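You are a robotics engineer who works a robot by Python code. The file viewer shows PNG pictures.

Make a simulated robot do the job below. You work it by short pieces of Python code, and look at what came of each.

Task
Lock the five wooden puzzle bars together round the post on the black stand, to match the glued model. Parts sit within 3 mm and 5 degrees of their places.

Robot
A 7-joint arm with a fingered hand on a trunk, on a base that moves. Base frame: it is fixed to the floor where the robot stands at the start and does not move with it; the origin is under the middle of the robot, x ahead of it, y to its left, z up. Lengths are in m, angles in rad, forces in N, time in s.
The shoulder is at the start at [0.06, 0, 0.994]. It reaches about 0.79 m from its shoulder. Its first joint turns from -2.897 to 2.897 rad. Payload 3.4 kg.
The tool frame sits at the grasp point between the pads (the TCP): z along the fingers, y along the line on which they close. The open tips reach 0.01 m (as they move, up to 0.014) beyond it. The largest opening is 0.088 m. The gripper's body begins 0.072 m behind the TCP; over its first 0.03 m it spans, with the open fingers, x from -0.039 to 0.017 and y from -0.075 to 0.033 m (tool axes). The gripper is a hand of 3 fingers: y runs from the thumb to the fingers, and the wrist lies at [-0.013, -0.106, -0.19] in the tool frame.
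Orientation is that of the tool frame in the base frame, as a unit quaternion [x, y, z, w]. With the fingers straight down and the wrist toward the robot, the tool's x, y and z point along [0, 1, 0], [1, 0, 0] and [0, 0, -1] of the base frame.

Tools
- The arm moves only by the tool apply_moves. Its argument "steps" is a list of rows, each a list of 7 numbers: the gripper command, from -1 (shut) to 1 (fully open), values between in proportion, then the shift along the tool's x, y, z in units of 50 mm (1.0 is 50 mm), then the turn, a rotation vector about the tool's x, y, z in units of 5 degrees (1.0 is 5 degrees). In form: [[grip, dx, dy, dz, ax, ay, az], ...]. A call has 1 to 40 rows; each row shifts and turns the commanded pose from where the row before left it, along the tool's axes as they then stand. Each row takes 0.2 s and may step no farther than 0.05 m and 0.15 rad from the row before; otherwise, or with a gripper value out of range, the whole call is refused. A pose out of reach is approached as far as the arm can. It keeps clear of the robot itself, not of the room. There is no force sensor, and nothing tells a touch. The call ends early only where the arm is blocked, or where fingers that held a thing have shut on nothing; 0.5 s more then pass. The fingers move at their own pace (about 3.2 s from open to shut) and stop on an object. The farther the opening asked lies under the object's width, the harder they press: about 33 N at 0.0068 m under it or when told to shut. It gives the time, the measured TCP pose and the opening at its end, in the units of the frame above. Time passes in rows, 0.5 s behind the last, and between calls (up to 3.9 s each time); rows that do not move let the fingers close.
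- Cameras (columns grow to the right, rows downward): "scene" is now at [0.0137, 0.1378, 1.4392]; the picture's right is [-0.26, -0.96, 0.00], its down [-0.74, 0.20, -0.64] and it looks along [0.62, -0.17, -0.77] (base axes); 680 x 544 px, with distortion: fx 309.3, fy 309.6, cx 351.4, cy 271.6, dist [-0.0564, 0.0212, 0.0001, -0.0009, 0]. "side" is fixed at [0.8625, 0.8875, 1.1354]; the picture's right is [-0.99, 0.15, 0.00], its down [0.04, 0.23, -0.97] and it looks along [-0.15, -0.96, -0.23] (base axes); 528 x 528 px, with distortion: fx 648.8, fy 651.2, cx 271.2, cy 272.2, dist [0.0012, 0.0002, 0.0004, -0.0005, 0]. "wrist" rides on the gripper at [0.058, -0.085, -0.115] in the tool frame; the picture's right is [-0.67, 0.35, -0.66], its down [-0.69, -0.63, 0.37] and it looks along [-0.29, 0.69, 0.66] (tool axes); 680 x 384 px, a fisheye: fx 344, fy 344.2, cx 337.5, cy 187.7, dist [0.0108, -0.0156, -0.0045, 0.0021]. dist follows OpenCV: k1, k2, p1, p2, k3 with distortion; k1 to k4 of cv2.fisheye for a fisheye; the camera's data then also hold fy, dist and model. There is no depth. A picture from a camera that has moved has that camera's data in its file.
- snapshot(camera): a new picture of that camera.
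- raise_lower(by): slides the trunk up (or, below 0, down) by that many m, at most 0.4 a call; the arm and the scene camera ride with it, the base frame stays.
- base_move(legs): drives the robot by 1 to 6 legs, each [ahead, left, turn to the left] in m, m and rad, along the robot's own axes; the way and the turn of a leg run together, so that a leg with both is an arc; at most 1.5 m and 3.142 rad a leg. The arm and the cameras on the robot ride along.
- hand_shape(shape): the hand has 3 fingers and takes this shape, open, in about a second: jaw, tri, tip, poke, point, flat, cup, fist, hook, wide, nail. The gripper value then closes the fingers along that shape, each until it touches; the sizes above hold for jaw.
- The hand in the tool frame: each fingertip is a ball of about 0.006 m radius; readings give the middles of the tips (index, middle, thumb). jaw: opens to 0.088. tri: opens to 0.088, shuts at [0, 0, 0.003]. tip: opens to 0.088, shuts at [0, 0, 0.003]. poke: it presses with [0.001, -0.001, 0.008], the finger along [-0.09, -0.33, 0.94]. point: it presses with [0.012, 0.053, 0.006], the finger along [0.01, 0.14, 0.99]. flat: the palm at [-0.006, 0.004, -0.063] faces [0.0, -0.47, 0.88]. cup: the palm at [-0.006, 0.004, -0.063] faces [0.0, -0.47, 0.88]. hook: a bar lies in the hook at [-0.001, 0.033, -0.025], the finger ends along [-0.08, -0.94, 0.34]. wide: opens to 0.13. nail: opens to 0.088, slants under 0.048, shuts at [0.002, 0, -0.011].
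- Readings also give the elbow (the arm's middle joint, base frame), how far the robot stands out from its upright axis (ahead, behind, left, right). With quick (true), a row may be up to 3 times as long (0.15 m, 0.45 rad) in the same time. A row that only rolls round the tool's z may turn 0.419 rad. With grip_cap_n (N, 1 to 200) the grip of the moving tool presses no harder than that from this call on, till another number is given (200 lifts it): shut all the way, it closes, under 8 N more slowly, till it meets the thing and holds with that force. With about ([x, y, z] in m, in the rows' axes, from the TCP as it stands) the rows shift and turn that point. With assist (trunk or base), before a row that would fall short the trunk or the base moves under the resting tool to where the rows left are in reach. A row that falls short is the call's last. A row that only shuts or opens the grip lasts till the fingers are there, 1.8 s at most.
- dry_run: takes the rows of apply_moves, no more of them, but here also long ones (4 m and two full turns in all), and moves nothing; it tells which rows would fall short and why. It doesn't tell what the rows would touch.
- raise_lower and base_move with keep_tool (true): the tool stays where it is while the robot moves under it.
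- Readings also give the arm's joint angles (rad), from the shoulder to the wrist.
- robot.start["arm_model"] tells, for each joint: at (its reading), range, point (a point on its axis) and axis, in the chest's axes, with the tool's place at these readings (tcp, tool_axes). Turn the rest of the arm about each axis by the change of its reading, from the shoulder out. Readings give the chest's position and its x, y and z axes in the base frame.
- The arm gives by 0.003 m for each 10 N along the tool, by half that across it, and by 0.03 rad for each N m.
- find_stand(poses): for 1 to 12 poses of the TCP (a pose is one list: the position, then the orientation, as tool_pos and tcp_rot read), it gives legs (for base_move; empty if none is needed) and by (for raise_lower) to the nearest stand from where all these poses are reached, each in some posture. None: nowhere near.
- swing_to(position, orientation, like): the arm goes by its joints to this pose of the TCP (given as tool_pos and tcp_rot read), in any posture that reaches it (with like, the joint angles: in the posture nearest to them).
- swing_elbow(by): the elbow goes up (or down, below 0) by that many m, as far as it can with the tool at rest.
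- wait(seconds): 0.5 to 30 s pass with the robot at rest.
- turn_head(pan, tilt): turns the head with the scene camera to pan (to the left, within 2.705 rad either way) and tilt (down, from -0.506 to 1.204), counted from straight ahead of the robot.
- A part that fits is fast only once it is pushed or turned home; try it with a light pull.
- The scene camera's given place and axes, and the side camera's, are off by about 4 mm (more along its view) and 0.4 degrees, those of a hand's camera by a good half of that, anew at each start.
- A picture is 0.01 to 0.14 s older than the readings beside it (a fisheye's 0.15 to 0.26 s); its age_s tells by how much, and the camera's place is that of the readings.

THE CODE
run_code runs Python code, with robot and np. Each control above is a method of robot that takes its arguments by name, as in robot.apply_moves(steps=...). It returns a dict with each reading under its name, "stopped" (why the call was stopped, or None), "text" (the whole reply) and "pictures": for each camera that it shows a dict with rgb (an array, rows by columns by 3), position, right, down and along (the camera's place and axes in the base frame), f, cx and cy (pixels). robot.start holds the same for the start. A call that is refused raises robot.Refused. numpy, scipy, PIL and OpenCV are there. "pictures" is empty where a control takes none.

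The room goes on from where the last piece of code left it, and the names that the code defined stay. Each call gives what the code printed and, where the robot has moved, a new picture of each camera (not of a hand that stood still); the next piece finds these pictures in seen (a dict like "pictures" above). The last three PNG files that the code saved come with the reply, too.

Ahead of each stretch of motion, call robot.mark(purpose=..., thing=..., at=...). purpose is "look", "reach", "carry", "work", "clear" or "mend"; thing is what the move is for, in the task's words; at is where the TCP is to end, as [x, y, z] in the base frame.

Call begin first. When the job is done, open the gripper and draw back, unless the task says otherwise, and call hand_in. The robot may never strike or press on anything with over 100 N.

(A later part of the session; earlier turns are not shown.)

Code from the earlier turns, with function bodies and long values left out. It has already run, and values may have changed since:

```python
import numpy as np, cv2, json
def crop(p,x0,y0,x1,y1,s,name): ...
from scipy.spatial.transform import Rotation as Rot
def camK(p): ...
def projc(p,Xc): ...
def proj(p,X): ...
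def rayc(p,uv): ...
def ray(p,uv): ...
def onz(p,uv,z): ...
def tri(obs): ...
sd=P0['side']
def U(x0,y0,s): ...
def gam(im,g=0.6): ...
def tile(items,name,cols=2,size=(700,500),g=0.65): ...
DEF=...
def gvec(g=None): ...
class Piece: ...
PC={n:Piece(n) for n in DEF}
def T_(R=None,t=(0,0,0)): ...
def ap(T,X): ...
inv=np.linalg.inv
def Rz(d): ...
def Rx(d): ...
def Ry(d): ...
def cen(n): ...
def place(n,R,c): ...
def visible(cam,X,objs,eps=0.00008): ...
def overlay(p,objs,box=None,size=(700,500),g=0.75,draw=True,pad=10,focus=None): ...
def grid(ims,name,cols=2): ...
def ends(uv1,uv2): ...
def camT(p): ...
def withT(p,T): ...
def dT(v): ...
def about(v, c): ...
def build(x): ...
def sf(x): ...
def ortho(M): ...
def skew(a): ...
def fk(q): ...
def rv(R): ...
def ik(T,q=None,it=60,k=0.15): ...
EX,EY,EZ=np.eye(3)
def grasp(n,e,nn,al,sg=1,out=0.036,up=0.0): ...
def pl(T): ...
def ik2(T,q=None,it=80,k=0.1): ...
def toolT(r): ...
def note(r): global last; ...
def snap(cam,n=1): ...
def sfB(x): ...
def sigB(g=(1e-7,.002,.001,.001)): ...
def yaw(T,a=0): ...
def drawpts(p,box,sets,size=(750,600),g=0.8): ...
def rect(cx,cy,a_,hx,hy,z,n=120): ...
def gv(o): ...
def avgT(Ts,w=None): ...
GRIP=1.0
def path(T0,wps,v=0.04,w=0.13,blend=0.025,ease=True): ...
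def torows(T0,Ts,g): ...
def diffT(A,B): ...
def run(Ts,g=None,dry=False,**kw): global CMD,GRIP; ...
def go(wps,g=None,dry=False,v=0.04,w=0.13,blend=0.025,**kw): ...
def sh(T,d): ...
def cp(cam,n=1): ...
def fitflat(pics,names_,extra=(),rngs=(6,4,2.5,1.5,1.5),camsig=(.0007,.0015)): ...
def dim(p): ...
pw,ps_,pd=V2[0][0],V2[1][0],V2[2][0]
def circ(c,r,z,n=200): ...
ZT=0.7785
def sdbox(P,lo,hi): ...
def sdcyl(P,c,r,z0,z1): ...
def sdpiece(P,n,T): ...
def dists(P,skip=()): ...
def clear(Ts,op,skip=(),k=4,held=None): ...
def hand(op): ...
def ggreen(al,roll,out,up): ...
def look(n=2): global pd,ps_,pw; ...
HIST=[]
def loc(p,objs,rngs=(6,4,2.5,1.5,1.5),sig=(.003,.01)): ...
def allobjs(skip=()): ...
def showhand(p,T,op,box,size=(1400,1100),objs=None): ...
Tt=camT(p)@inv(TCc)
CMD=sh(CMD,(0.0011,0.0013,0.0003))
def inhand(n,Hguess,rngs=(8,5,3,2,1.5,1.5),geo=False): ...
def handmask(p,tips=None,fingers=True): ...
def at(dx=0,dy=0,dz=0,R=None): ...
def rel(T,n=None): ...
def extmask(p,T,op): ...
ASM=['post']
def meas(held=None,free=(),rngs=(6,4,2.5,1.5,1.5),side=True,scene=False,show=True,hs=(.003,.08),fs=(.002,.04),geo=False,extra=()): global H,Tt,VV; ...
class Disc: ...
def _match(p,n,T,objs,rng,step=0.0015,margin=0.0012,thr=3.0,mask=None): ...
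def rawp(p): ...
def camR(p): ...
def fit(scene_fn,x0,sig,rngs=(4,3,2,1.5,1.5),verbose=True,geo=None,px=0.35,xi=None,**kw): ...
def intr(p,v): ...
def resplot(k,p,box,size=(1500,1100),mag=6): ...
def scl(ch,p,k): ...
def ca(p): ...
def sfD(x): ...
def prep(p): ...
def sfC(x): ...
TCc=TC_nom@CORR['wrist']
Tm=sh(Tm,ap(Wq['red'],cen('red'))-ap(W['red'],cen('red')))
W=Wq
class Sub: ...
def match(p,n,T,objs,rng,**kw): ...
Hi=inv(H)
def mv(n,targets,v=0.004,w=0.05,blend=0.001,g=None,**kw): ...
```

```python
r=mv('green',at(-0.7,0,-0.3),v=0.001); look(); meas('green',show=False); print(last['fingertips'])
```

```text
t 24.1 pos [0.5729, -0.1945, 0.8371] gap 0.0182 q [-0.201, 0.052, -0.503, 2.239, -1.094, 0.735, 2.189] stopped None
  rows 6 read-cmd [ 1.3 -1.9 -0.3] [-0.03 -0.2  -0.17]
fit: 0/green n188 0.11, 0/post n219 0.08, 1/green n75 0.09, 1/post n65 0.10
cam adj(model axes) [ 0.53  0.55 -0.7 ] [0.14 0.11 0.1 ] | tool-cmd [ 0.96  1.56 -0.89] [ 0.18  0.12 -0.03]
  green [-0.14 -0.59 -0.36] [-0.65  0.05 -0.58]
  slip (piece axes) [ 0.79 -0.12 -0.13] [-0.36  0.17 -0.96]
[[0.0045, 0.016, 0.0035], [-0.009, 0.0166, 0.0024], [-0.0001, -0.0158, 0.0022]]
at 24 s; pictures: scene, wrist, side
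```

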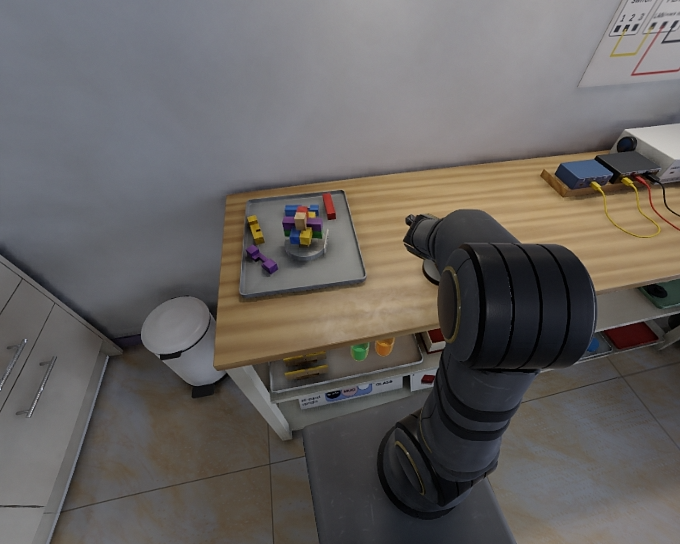

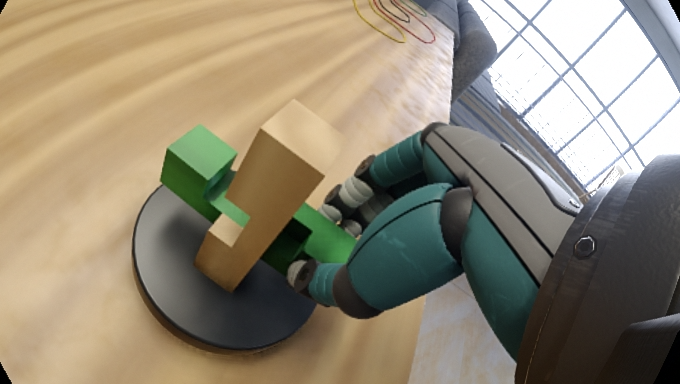

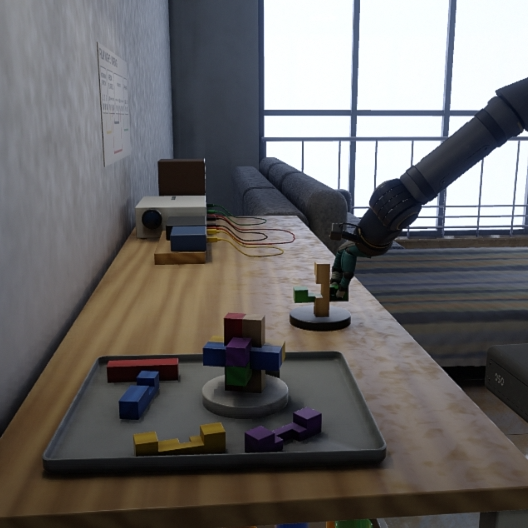

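```python
r=mv('green',at(-0.3,0.15,-0.35),v=0.001); look(); meas('green',show=False); print(last['fingertips'])
```

```text
t 24.9 pos [0.5734, -0.1942, 0.8368] gap 0.0174 q [-0.201, 0.042, -0.503, 2.255, -1.126, 0.719, 2.215] stopped None
  rows 2 read-cmd [ 1.1 -1.4 -0.2] [-0.03 -0.33 -0.03]
fit: 0/green n180 0.10, 0/post n220 0.08, 1/green n73 0.11, 1/post n65 0.14
cam adj(model axes) [ 1.31  1.87 -0.74] [-0.14  0.18  0.07] | tool-cmd [ 0.91  1.52 -0.78] [ 0.18  0.06 -0.01]
  green [-0.33  0.15 -0.37] [-0.08 -0.64 -0.19]
  slip (piece axes) [ 0.01  0.06 -0.11] [-0.08 -0.59 -0.21]
[[0.0045, 0.016, 0.0035], [-0.0096, 0.0149, 0.0031], [-0.0001, -0.0158, 0.0022]]
at 25 s; pictures: scene, wrist, side
```

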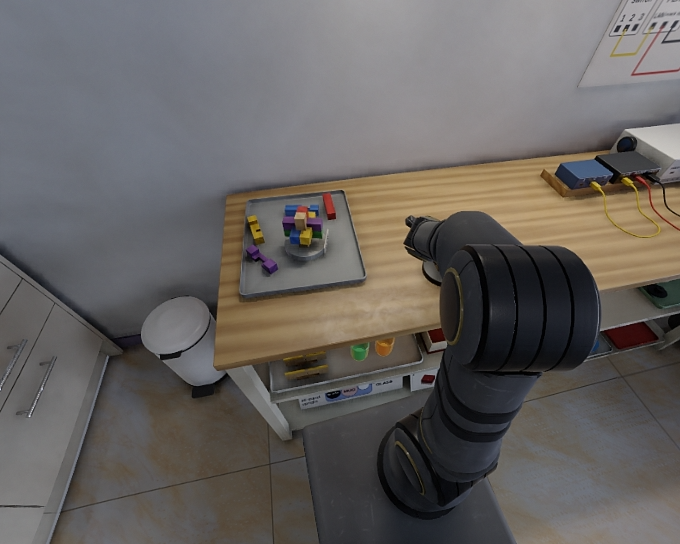

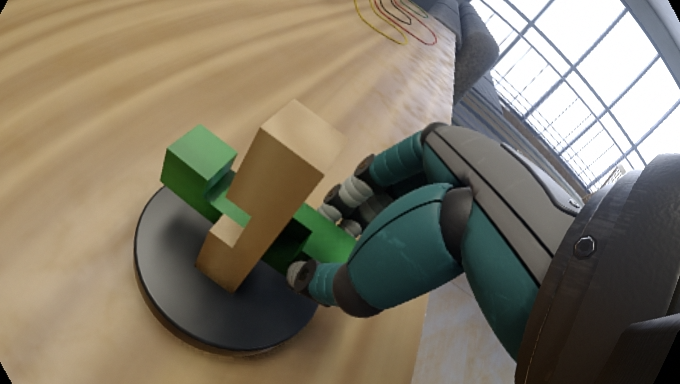

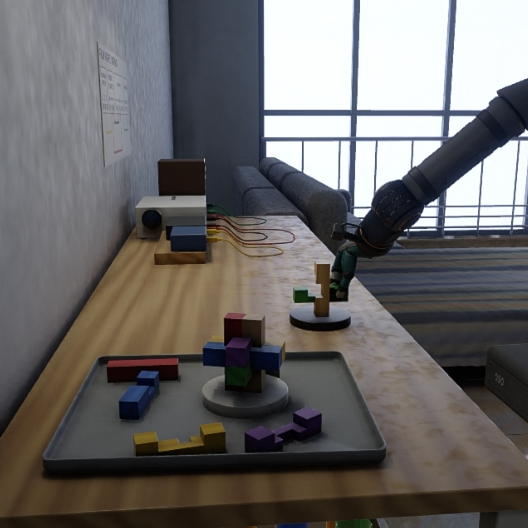

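```python
robot.mark(purpose='clear',thing='green puzzle bar',at=CMD[:3,3].tolist())
r=run([CMD]*4,[gv(0.018),gv(0.0215),gv(0.025),gv(0.032)]); ASM.append('green'); look(); meas(None,['green']); print(last['fingertips'])
```

```text
t 26.3 pos [0.5731, -0.1928, 0.8365] gap 0.0301 q [-0.201, 0.044, -0.503, 2.255, -1.126, 0.717, 2.215] stopped None
  rows 4 read-cmd [ 0.8 -0.  -0.5] [-0.05 -0.32  0.08]
fit: 0/green n175 0.09, 0/post n217 0.08, 1/green n70 0.10, 1/post n66 0.14
cam adj(model axes) [ 1.23  1.67 -0.72] [0.04 0.1  0.13] | tool-cmd [ 0.46  1.78 -0.75] [ 0.38 -0.02  0.13]
  green [ 0.77 -0.06 -0.59] [-0.05  4.49 -1.42]
[[0.0056, 0.0221, 0.0034], [-0.0089, 0.0218, 0.0041], [0.0, -0.0224, 0.0031]]
at 26 s; pictures: scene, wrist, side, a.png
```

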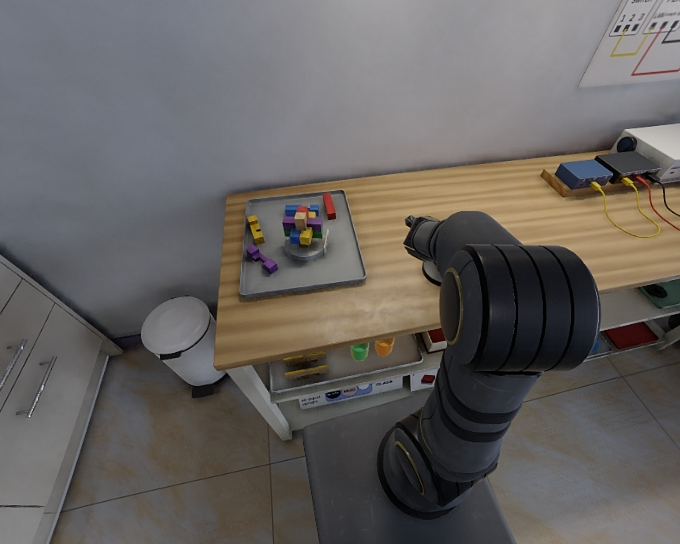

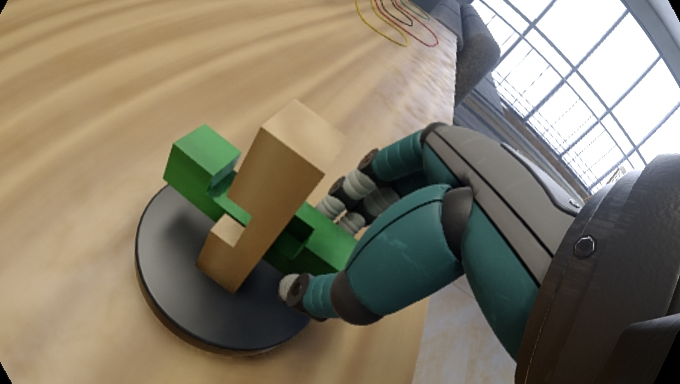

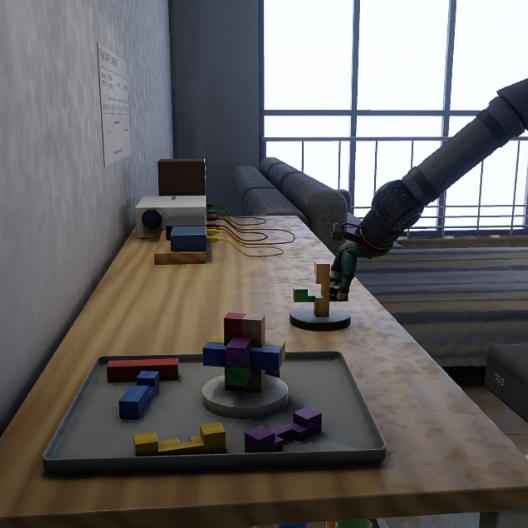

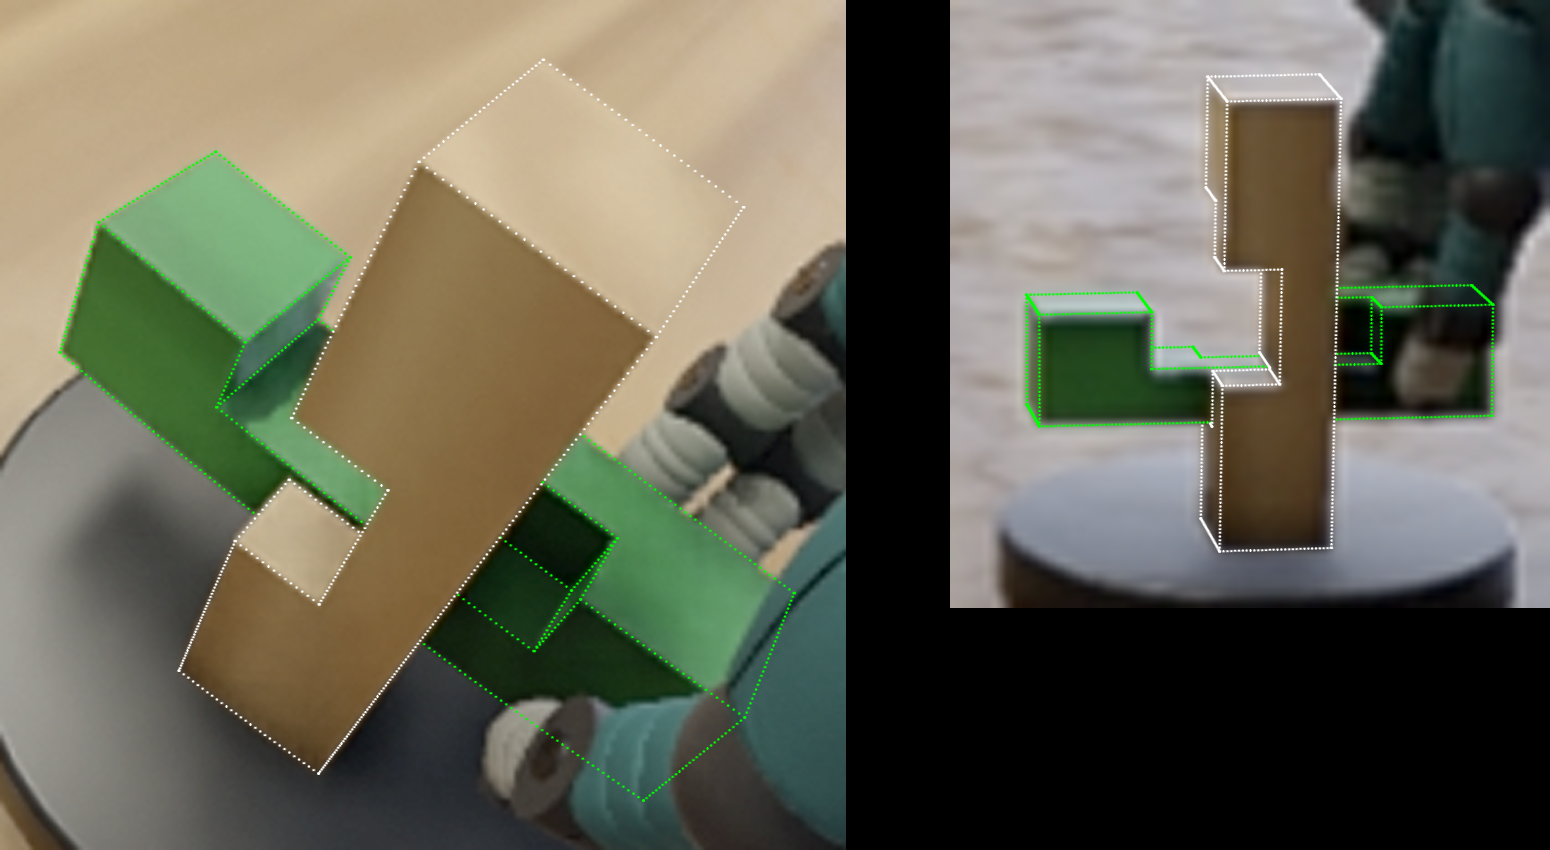

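```python
note(robot.wait(seconds=1.5)); look(); meas(None,['green'],show=False,fs=(.003,.2))
```

```text
t 27.8 pos [0.573, -0.1928, 0.8365] gap 0.03 q [-0.201, 0.044, -0.503, 2.255, -1.126, 0.717, 2.215] stopped None
fit: 0/green n174 0.09, 0/post n219 0.07, 1/green n70 0.08, 1/post n66 0.14
cam adj(model axes) [ 1.34  1.64 -0.72] [0.04 0.09 0.12] | tool-cmd [ 0.58  1.75 -0.75] [ 0.39 -0.04  0.12]
  green [ 0.9  -0.01 -0.74] [ 0.03  4.55 -1.35]
at 28 s; pictures: scene, wrist, side
```

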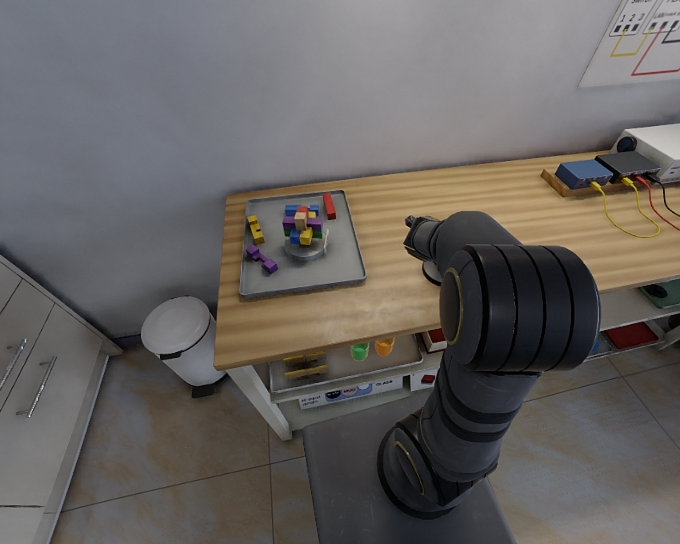

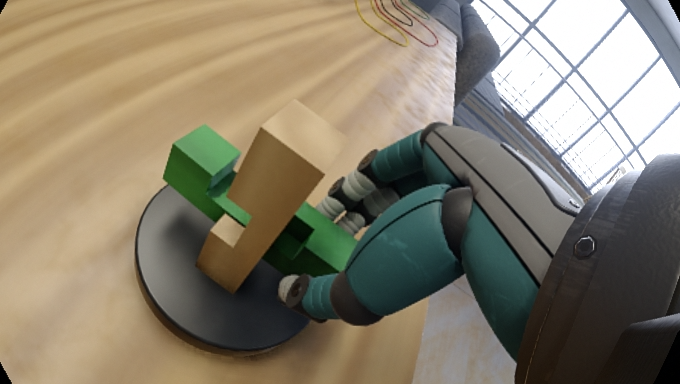

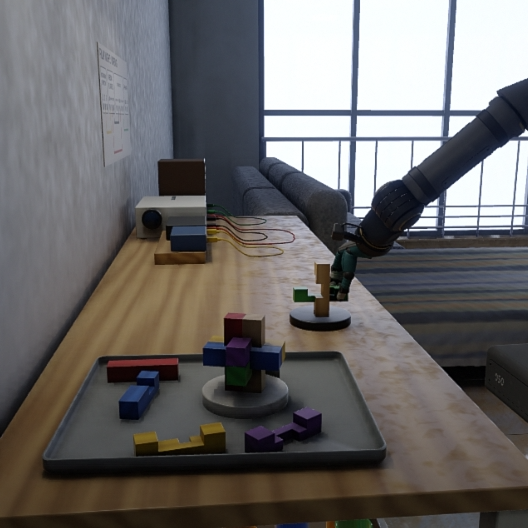

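```python
def shift(pa,pb,box):
    x0,y0,x1,y1=box; A=pa['rgb'][y0:y1,x0:x1].astype(np.float32).mean(2); B=pb['rgb'][y0:y1,x0:x1].astype(np.float32).mean(2)
    return cv2.findTransformECC(A,B,np.eye(2,3,dtype=np.float32),cv2.MOTION_TRANSLATION,(3,100,1e-7),None,3)[1][:,2]
print('green',shift(HIST[-2]['w'],HIST[-1]['w'],(155,115,235,200)),'post',shift(HIST[-2]['w'],HIST[-1]['w'],(245,90,335,190)))
def upright(n,e,nn,pos,head,z=None):
    """piece standing on its end, e up, face nn toward the heading (deg)"""
    e=np.array(e,float);nn=np.array(nn,float); d=Rz(head)@EX
    R=np.stack([EZ,d,np.cross(EZ,d)],1)@np.stack([e,nn,np.cross(e,nn)],1).T
    return place(n,R,(pos[0],pos[1],(ZT if z is None else z)+0.0478))
CH=T_(None,last['chest position'])
def track(Ts,q=None):
    q=np.array(last['joint angles']) if q is None else q; worst=0
    for T in Ts: q,e=ik(inv(CH)@T,q,it=14,k=0.08); worst=max(worst,e)
    return q,round(worst,4)
for al in (35,40,45):
    G=grasp('yellow',EX,EY,al,up=0.0025); print(al,clear(W['yellow']@G,0.036,('yellow',),k=5),((ap(G,[(.0055,.016,.0033),(-.009,.016,.0033),(0,-.016,.0025)])-cen('yellow'))*1000).round(1).tolist())
G1=grasp('yellow',EX,EY,40,up=0.0025); G2=grasp('yellow',EX,EZ,45)
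for pos in ((0.58,0.10),(0.66,0.06),(0.58,0.0),(0.68,-0.06)):
  for hd in (135,160,180):
    Tu=upright('yellow',EX,EY,pos,hd)
    print(pos,hd,*[(ik2(inv(CH)@Tu@g,np.array([0,.3,0,2,0,.5,0]))[0].round(2),) for g in (G1,G2)],clear(Tu@G1,.04,('yellow',),k=1),clear(Tu@G2,.04,('yellow',),k=1))
```

```text
green [-0.1834  0.1106] post [-0.2232  0.1365]
35 middle-floor 2.2 thumb-rim 5.2 thumb-purple 16.1 middle-mstand 21.5 middle-model 23.0 [[30.1, 6.3, -16.0], [42.0, -2.0, -16.0], [35.1, 3.8, 16.0]]
40 middle-floor 1.8 thumb-rim 5.3 thumb-purple 13.9 middle-mstand 19.8 middle-model 21.7 [[30.4, 6.8, -16.0], [41.6, -2.6, -16.0], [35.2, 3.8, 16.0]]
45 middle-floor 1.3 thumb-rim 5.3 thumb-purple 11.2 middle-mstand 18.2 middle-model 20.8 [[30.8, 7.2, -16.0], [41.1, -3.0, -16.0], [35.3, 3.9, 16.0]]
(0.58, 0.1) 135 (array([-0.55, -0.32, -0.  ,  2.57, -1.83,  0.49,  1.06]),) (array([ 0.43,  0.18,  0.19,  2.07,  0.91,  1.38, -3.  ]),) index-rim 64.1 thumb-rim 64.3
(0.58, 0.1) 160 (array([-0.16, -0.46, -0.  ,  2.57, -1.02, -0.27, -0.24]),) (array([ 0.72,  0.48,  0.65,  1.75,  0.52,  1.56, -3.  ]),) index-rim 70.6 thumb-rim 62.3
(0.58, 0.1) 180 (array([ 0.11, -0.29, -0.02,  2.57,  1.55,  0.74, -3.  ]),) (array([ 0.11,  0.57, -0.  ,  1.5 ,  0.55,  1.88,  2.7 ]),) index-floor 71.9 thumb-rim 62.0
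(0.66, 0.06) 135 (array([-0.25, -0.08, -0.  ,  2.41, -2.32,  0.31,  1.37]),) (array([ 0.54,  0.49,  0.31,  1.65,  0.79,  1.43, -3.  ]),) middle-model 44.6 cam-post 52.5
(0.66, 0.06) 160 (array([ 0.04, -0.09, -0.  ,  2.43, -1.18, -0.43, -0.22]),) (array([ 0.6 ,  0.81,  0.6 ,  1.24,  0.39,  1.73, -3.  ]),) middle-model 52.5 index-rim 55.0
(0.66, 0.06) 180 (array([ 0.23,  0.03,  0.01,  2.29,  1.49,  0.81, -3.  ]),) (array([0.23, 0.96, 0.15, 0.84, 0.48, 2.01, 2.86]),) index-rim 58.4 index-rim 55.1
(0.58, 0.0) 135 (array([ 0.14, -0.53,  0.17,  2.57, -0.27, -0.14, -0.76]),) (array([ 0.9 ,  0.32,  0.44,  1.9 ,  0.69,  1.51, -3.  ]),) index-rim 59.9 cam-post 24.6
(0.58, 0.0) 160 (array([-0.79, -0.81, -1.04,  2.57,  0.08,  0.1 , -2.  ]),) (array([ 1.12,  0.73,  0.98,  1.6 ,  0.19,  1.69, -3.  ]),) index-rim 65.4 cam-post 0.8
(0.58, 0.0) 180 (array([ 0.45, -0.16, -0.09,  2.49,  1.3 ,  1.03, -3.  ]),) (array([0.32, 0.65, 0.01, 1.37, 0.4 , 2.01, 2.55]),) index-rim 70.9 cam-post 49.2
(0.68, -0.06) 135 (array([ 0.2 , -0.02, -0.  ,  2.35, -0.65, -0.27, -0.57]),) (array([ 0.76,  0.76,  0.39,  1.24,  0.58,  1.66, -3.  ]),) index-rim 61.6 cam-post 24.5
(0.68, -0.06) 160 (array([ 0.44,  0.08,  0.  ,  2.23,  1.57,  0.71, -3.  ]),) (array([ 0.64,  1.13,  0.59,  0.64,  0.24,  2.01, -3.  ]),) index-rim 60.6 palm-post 57.7
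(0.68, -0.06) 180 (array([ 0.65,  0.25,  0.11,  2.01,  1.25,  1.04, -3.  ]),) (array([0.39, 1.32, 0.09, 0.16, 0.44, 2.01, 2.79]),) cam-post 35.7 palm-post 59.8
at 28 s; pictures: none, as the robot has not moved
```

```python
def dry(wps,T0=None):
    print(robot.dry_run(steps=torows(CMD if T0 is None else T0,wps,GRIP))['text'].split('fingertips')[0])
def back(T,d): return T@T_(None,(0,0,-d))
G1=grasp('yellow',EX,EY,45,up=0.003); Ty=W['yellow']@G1
base=[back(CMD,0.09),sh(back(Ty,0.06),(-0.03,0,0.08)),back(Ty,0.03),Ty,sh(Ty,(-0.02,0,0.13))]
print('direct'); dry(base+[T_(Rz(90)@Ty[:3,:3],(0.62,-0.1,0.95)),at(40,0,60)@G1,at()@G1]); print(clear(at()@G1,0.03,('yellow',)))
for pos,hd in (((0.58,0.06),90),((0.58,0.06),75),((0.66,0.1),90),((0.68,-0.06),80)):
    Tu=upright('yellow',EX,EY,pos,hd); print(pos,hd,clear(Tu@G1,.04,('yellow',),k=2),clear(Tu@G2,.04,('yellow',),k=2))
    dry(base+[sh(Tu@G1,(0,0,.04)),Tu@G1,Tu@G2,sh(Tu@G2,(0,0,.05)),at(60,0,80)@G2,at(65,12,-10)@G2,at()@G2])
```

```text
direct
would fall short: row 7, 8 (row 7: joint 6 at its end (1 is at the shoulder); short by 0.083 m and 0.716 rad; no clear posture reaches the last pose from here; it does with the base 0.2 m ahead and 0.0 to the left; with assist the robot looks for a place from which the rows are in reach)

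middle-stand 2.6 index-green 14.7 middle-floor 15.8 index-post 24.8
(0.58, 0.06) 90 index-rim 57.3 index-floor 72.3 thumb-rim 71.2 index-floor 72.3
would fall short: row 8, 9, 10 (row 8: joint 4 at its end (1 is at the shoulder); short by 0.006 m and 1.03 rad; another posture of the arm reaches the last pose; with assist the robot looks for a place from which the rows are in reach)

(0.58, 0.06) 75 index-rim 56.8 index-floor 72.3 index-rim 69.1 index-floor 72.3
would fall short: row 8, 9, 10 (row 8: joint 4 at its end (1 is at the shoulder); short by 0.005 m and 0.785 rad; another posture of the arm reaches the last pose; with assist the robot looks for a place from which the rows are in reach)

(0.66, 0.1) 90 index-model 24.1 index-sign 57.6 middle-model 53.5 index-rim 58.3
every row is in reach

(0.68, -0.06) 80 index-floor 72.3 index-rim 72.4 cam-post 56.0 index-rim 61.3
every row is in reach
at 28 s; pictures: scene, wrist, side
```

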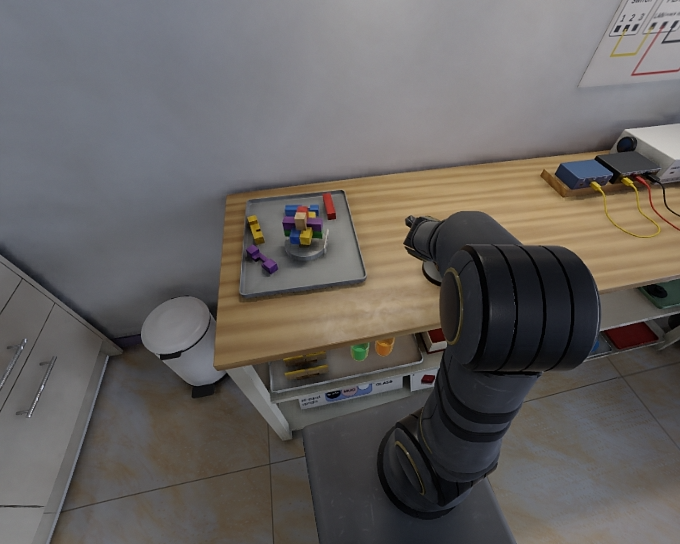

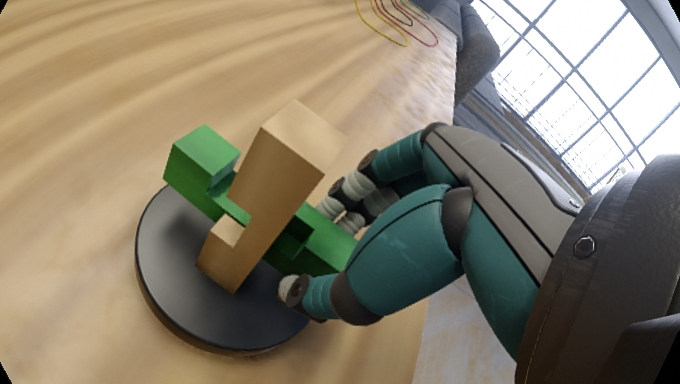

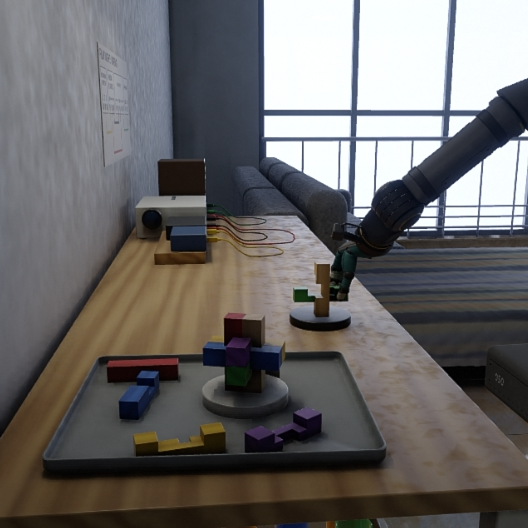

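```python
G1=grasp('yellow',EX,EY,42,up=0.003); Ty=W['yellow']@G1
pre=sh(back(Ty,0.01),(0,0,0.02))
T1=back(CMD,0.03); Ts=path(CMD,[T1],v=0.015,ease=False)
wps=[back(CMD,0.095),T_(avgT([CMD,Ty])[:3,:3],(0.64,0.10,0.95)),sh(pre,(-0.07,0.01,0.06)),pre]
print(clear(path(CMD,[T1],v=.003),0.03),'|',clear(path(T1,wps,v=.01),0.036))
robot.mark(purpose='clear',thing='green puzzle bar',at=T1[:3,3].tolist()); run(Ts)
robot.mark(purpose='reach',thing='yellow puzzle bar',at=Ty[:3,3].tolist())
def gos(wps,g=None,v=0.04,w=0.13,blend=0.025,**kw):
    if isinstance(wps,np.ndarray): wps=[wps]
    Ts=path(CMD,wps,v,w,blend); return run(Ts+[Ts[-1]],g,**kw)
gos(wps,gv(0.036),v=0.045)
look()
def find(n,rngs=(10,6,3,1.5,1.5),tilt=1e-4):
    """the bar as the wrist camera sees it, in the frame of the commanded pose"""
    p=withT(pw,CMD@TCc); Wz=W[n].copy(); c=ap(Wz,cen(n)); oth=[(m,T,False) for m,T in allobjs((n,))]
    f=lambda x:[(p,[(n,about(x,c)@Wz)]+oth)]
    x,sg=fit(f,np.zeros(6),[.005]*3+[.005,.005,.1],rngs=rngs); print('shift',(x[:3]*1000).round(2),np.degrees(x[3:]).round(2)); T=f(x)[0][1][0][1]
    grid([overlay(dim(p),[(n,T)],size=(900,650),pad=25)],'a.png',1); return T
Wy=find('yellow')
```

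```text
index-green -0.7 thumb-post 14.8 thumb-stand 31.6 thumb-floor 47.8 | middle-yellow 11.4 middle-model 18.0 middle-green 20.9 index-post 22.7
t 28.8 pos [0.5649, -0.1909, 0.8648] gap 0.03 q [-0.208, -0.066, -0.49, 2.253, -1.084, 0.805, 2.121] stopped None
  rows 2 read-cmd [-0.1 -1.7 -1.1] [-0.05 -0.32  0.08]
t 33.2 pos [0.8209, 0.2373, 0.83] gap 0.0345 q [-0.618, 0.955, -0.035, 1.004, -1.004, 1.119, 2.726] stopped None
  rows 17 read-cmd [ 1.6 -2.6  2.1] [ 0.09 -0.42  0.14]
fit: 0/yellow n253 0.17
shift [-1.99 -2.07 -2.39] [0.37 0.18 0.26]
at 33 s; pictures: scene, wrist, side, a.png
```

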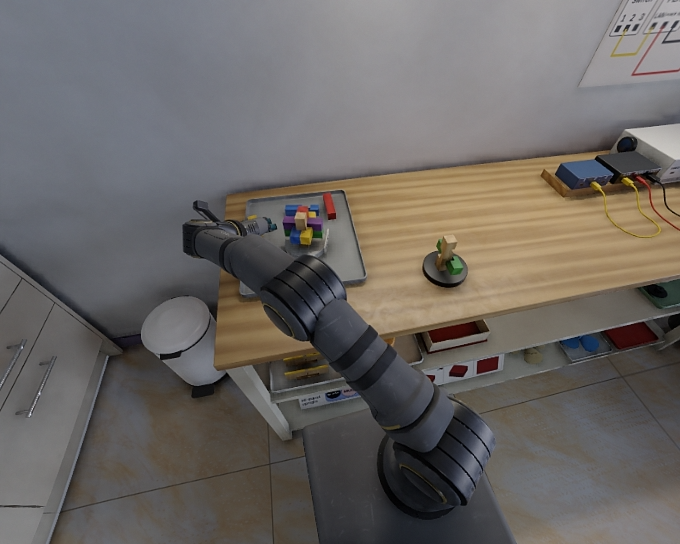

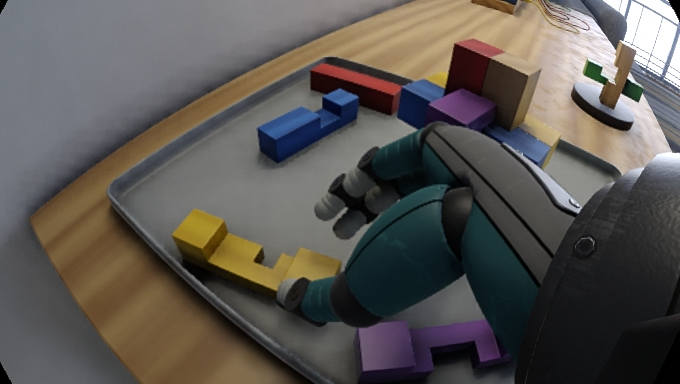

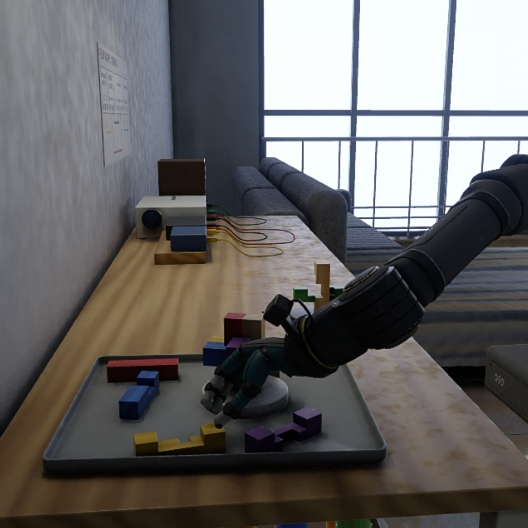

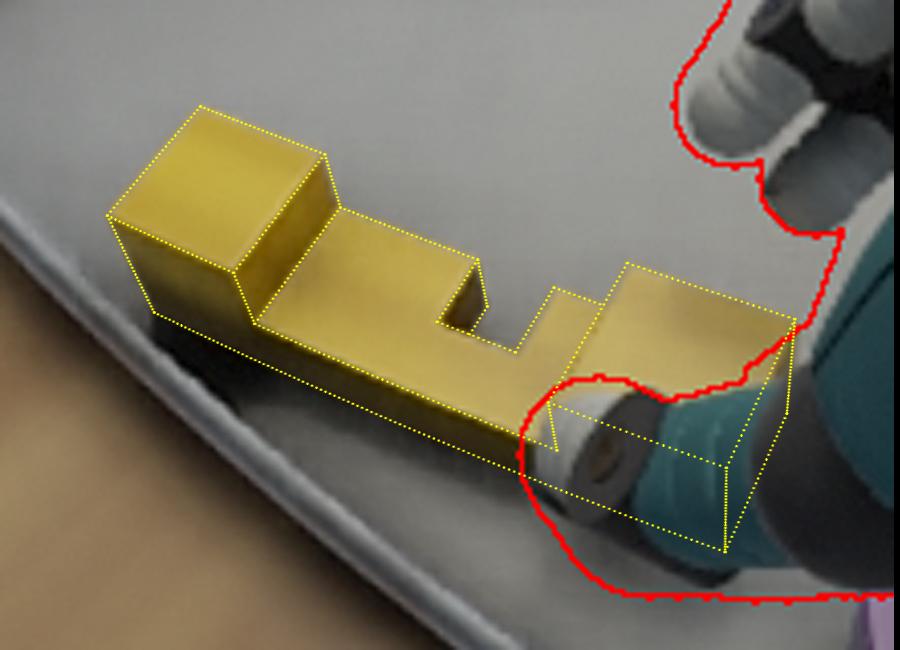

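```python
G1=grasp('yellow',EX,EY,42,up=0.0025); Ty=Wy@G1
Ts=path(CMD,[Ty],v=0.012); run(Ts+[Ty,Ty],[GRIP]*(len(Ts)+1)+[-1],grip_cap_n=20); print(last['fingertips'])
SP=(0.68,-0.06); Tu=upright('yellow',EX,EY,SP,80)
robot.mark(purpose='carry',thing='yellow puzzle bar',at=(Tu@G1)[:3,3].tolist())
go([sh(Ty,(0,0,0.03)),sh(Ty,(-0.02,0,0.07))],v=0.025)
look(); H=inhand('yellow',inv(G1))
```

```text
t 35.9 pos [0.8239, 0.2383, 0.7995] gap 0.0198 q [-0.616, 1.019, -0.044, 0.981, -1.005, 1.089, 2.752] stopped None
  rows 6 read-cmd [-0.1 -0.3  1.9] [-0.38 -0.14 -0.26]
[[0.0037, 0.0143, 0.0025], [-0.0082, 0.0145, 0.0027], [-0.0003, -0.0154, 0.0018]]
t 37.2 pos [0.8044, 0.2362, 0.8692] gap 0.0195 q [-0.635, 0.829, -0.04, 1.084, -0.976, 1.152, 2.683] stopped None
  rows 4 read-cmd [ 0.4 -2.4  1.6] [-0.21 -0.13 -0.07]
fit: 0/yellow n264 0.13
in-hand change (tool axes) mm [-0.8   0.54  1.95] deg [ 1.58 -0.57  0.4 ] sd [0.05 0.1  0.19] [0.09 0.13 0.09]
tips on piece [[33.4, 8.3, -13.1], [42.1, 0.1, -13.4], [36.5, 5.4, 16.6]]
at 37 s; pictures: scene, wrist, side, a.png
```

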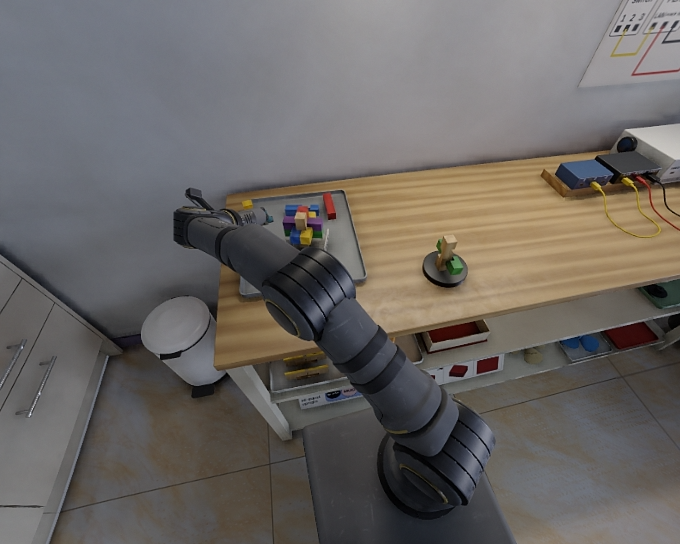

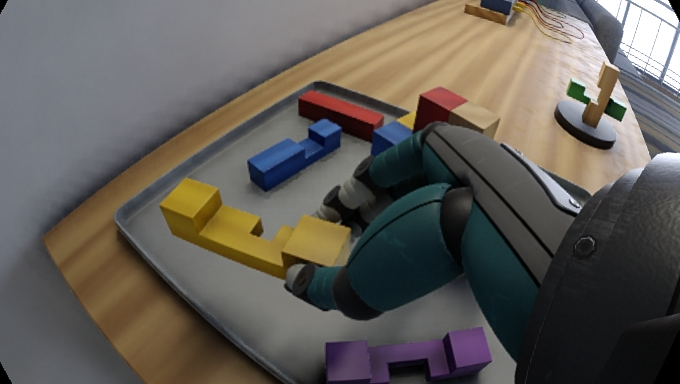

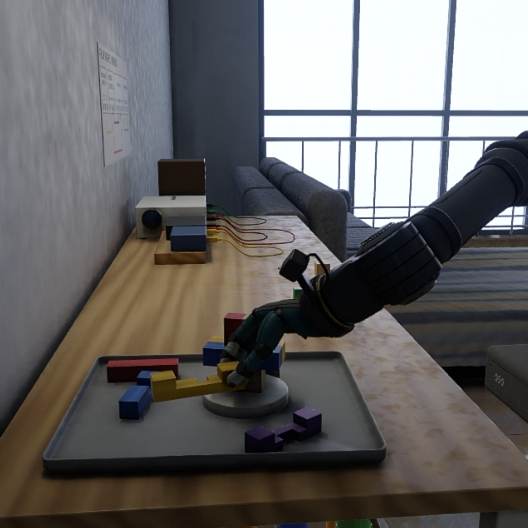

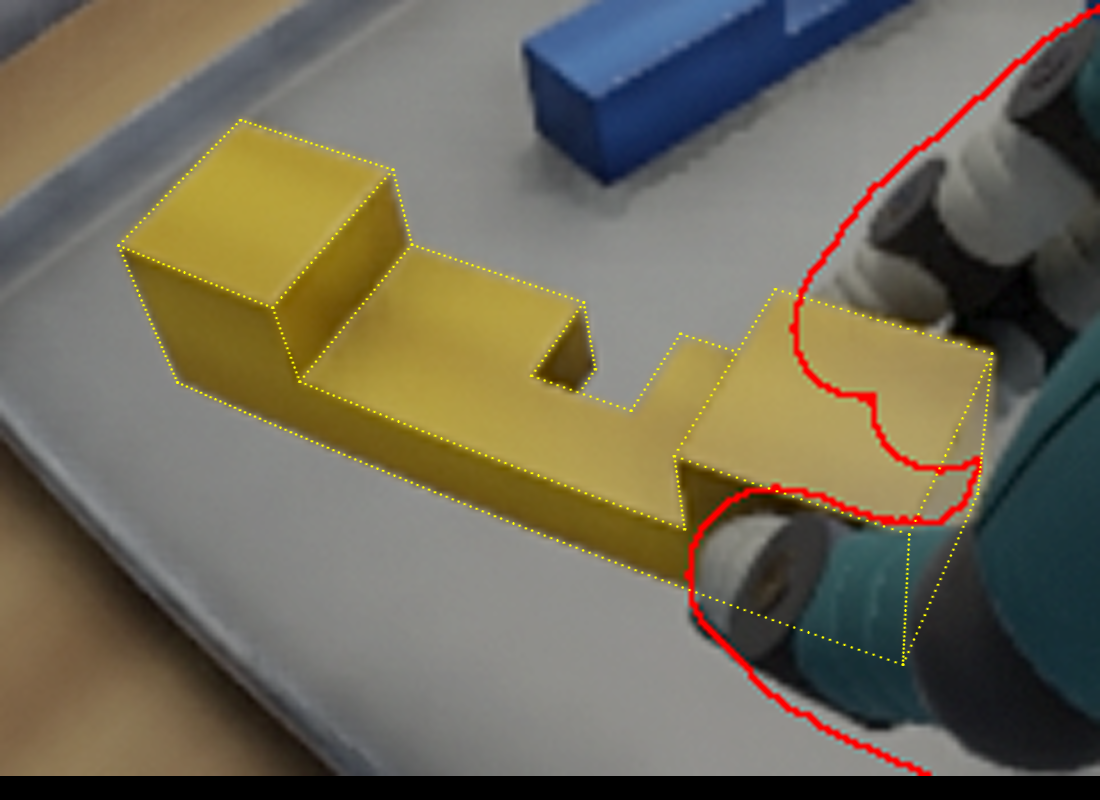

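```python
ZT=0.779; Hi=inv(H); Tu=upright('yellow',EX,EY,SP,80)
Te=sh(Tu@Hi,(0,0,0.007))
def midT(A,B,t,pos): return T_(A[:3,:3]@Rot.from_rotvec(t*rv(A[:3,:3].T@B[:3,:3])).as_matrix(),pos)
wps=[midT(CMD,Te,0.25,(0.70,0.20,0.95)),midT(CMD,Te,0.85,(0.66,-0.02,0.94)),sh(Te,(0,0,0.025)),Te]
def mincl(s): return float(s.split()[1])
s_=clear(path(CMD,wps,v=.01,w=.0325),0.022,('yellow',),held=('yellow',H),k=5); print(s_); dry(wps)
assert mincl(s_)>5
gos(wps); look()
def meas_free(held,side=True,rngs=(6,4,2.5,1.5,1.5)):
    global H,Tt
    pw['mask_'+held]=handmask(pw,fingers=False); T0=avgT([camT(pw)@inv(TCc),toolT(last),CMD]); Wz=T0@H
    q=dict(pd); q['mask']=extmask(pd,T0,0.022)|sd['mask']; oth=[(n,W[n],n in('post','red','blue','purple') and n not in ASM[1:]) for n in W if n!=held]+[(n,Tm,False) for n in DEF]
    def f(x):
        o=[(held,about(x[6:12],ap(Wz,cen(held)))@about(x[:6],T0[:3,3])@Wz)]
        return [(withT(pw,about(x[:6],T0[:3,3])@T0@TCc),o+oth)]+([(q,o+[(a_,b_,False) for a_,b_,_ in oth])] if side else [])
    x,sg=fit(f,np.zeros(12),[.002]*3+[.003]*3+[.003]*3+[.08]*3,rngs=rngs); V_=f(x); Tt=camT(V_[0][0])@inv(TCc); W[held]=V_[0][1][0][1]
    Hn=inv(Tt)@W[held]; D=inv(H)@Hn; print('slip',((ap(D,cen(held))-cen(held))*1000).round(2),np.degrees(rv(D[:3,:3])).round(2),'tool-cmd',*[d.round(2) for d in diffT(Tt,CMD)]); H=Hn
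    print('centre',ap(W[held],cen(held)),'lowest',ap(W[held],PC[held].samples(.01,0)[0]@gvec())[:,2].min())
    grid([overlay(V_[0][0],[(held,W[held])],size=(750,700),pad=25),overlay(q,[(held,W[held])],size=(750,700),pad=15)],'a.png')
meas_free('yellow'); print(diffT(W['yellow'],Tu))
```

```text
held-floor 7.0 held-model 8.5 held-rim 40.2 held-purple 46.0 held-sign 53.1
every row is in reach

t 41.3 pos [0.6812, -0.0543, 0.8734] gap 0.0183 q [-0.33, 0.264, -0.152, 1.95, -1.281, 0.876, 0.925] stopped None
  rows 18 read-cmd [ 1.1 -1.7  1.9] [-0.13 -0.32 -0.17]
fit: 0/yellow n290 0.27, 0/post n40 0.10, 1/yellow n87 0.10
slip [-0.1   0.9   0.64] [ 1.94 -0.11 -0.81] tool-cmd [0.54 1.1  1.34] [-0.17 -0.27  0.07]
centre [ 0.6802 -0.058   0.8351] lowest 0.7870458705355146
(array([-0.1683,  2.0524,  8.4044]), array([ 0.5987, -0.5094,  2.0093]))
at 41 s; pictures: scene, wrist, side, a.png
```

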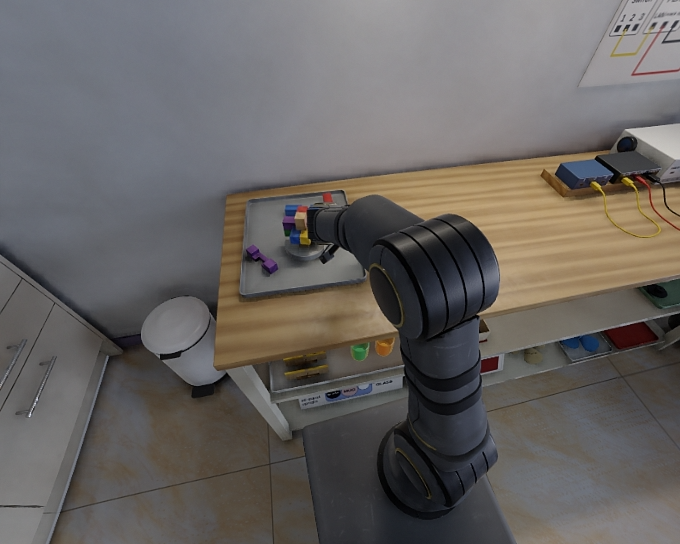

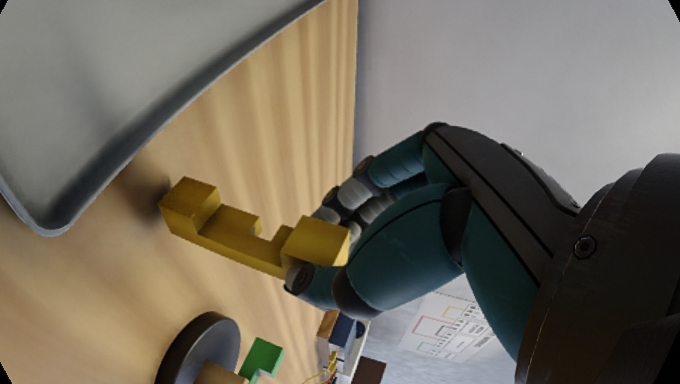

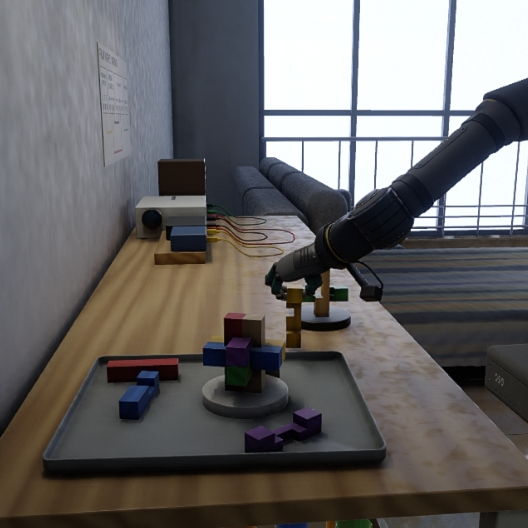

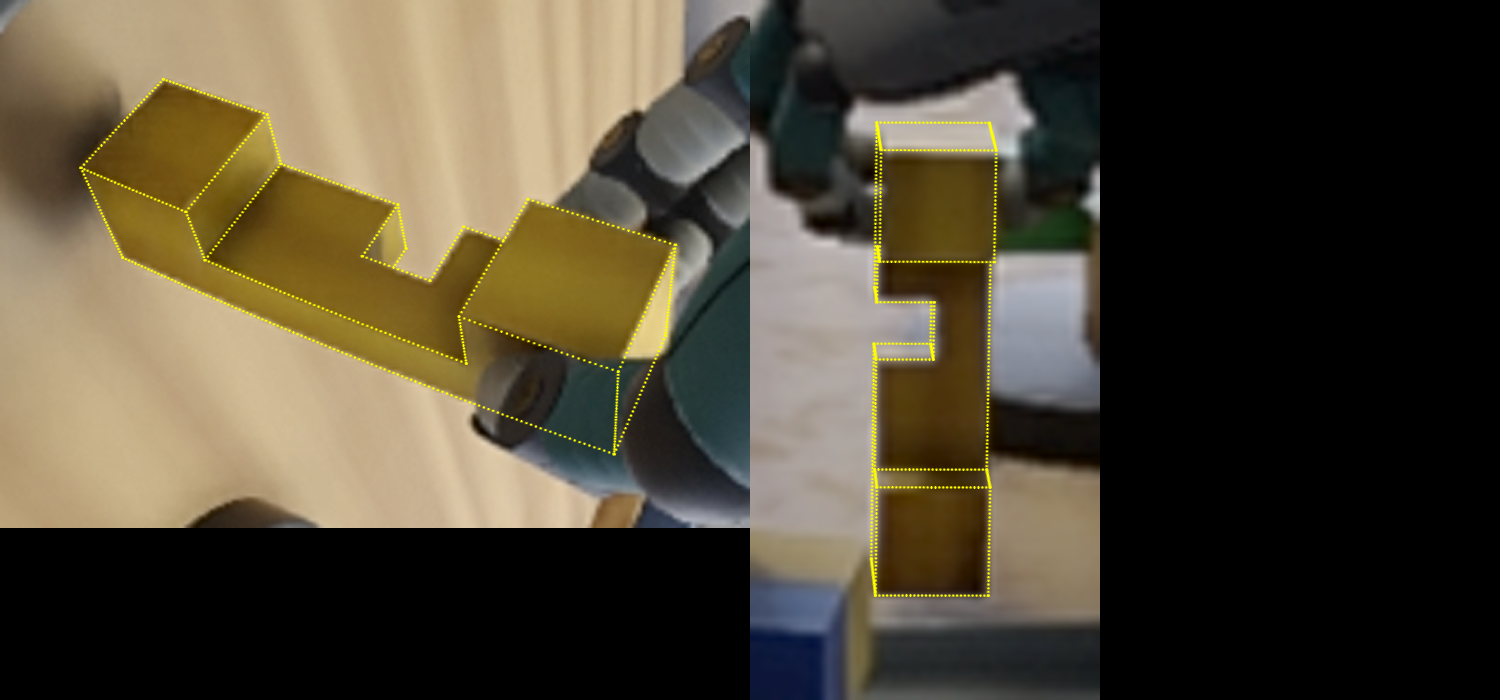

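```python
Tu=upright('yellow',EX,EY,(0.6802,-0.058),82)
mv('yellow',sh(Tu,(0,0,-0.0002)),v=0.004); look(); meas_free('yellow'); print(diffT(W['yellow'],Tu))
d=diffT(W['yellow'],Tu)
if abs(d[1][:2]).max()<3:
    robot.mark(purpose='clear',thing='yellow puzzle bar',at=CMD[:3,3].tolist())
    run([CMD]*3,[gv(0.021),gv(0.026),gv(0.05)]); look(); W['yellow']=Tu; Wy=find('yellow')
    W['yellow']=Wy; G2=grasp('yellow',EX,EZ,42,out=0.0355,up=-0.001)
    print(clear(path(CMD,[Wy@G2],w=.04),0.048,k=4))
```

```text
t 43.5 pos [0.6811, -0.0524, 0.8643] gap 0.0183 q [-0.333, 0.29, -0.152, 1.948, -1.292, 0.874, 0.944] stopped None
  rows 5 read-cmd [ 0.8 -0.2  1.4] [ 0.08 -0.29 -0.03]
fit: 0/yellow n291 0.29, 0/post n30 0.09, 1/yellow n87 0.16
slip [0.56 0.18 0.36] [ 0.23  0.41 -0.22] tool-cmd [0.86 0.55 0.14] [ 0.05 -0.31  0.07]
centre [ 0.6802 -0.0582  0.8259] lowest 0.7779799046961171
(array([-0.0392, -0.1955, -0.7582]), array([0.4923, 0.3264, 0.226 ]))
t 45.2 pos [0.6808, -0.0521, 0.8641] gap 0.0487 q [-0.333, 0.29, -0.152, 1.95, -1.292, 0.876, 0.944] stopped None
  rows 3 read-cmd [0.5 0.1 1.2] [ 0.01 -0.21 -0.06]
fit: 0/yellow n300 0.23
shift [-0.8  -1.36 -0.96] [0.71 0.57 0.18]
thumb-yellow 5.6 cam-post 50.2 cam-green 56.3 index-rim 58.7
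at 45 s; pictures: scene, wrist, side, a.png
```

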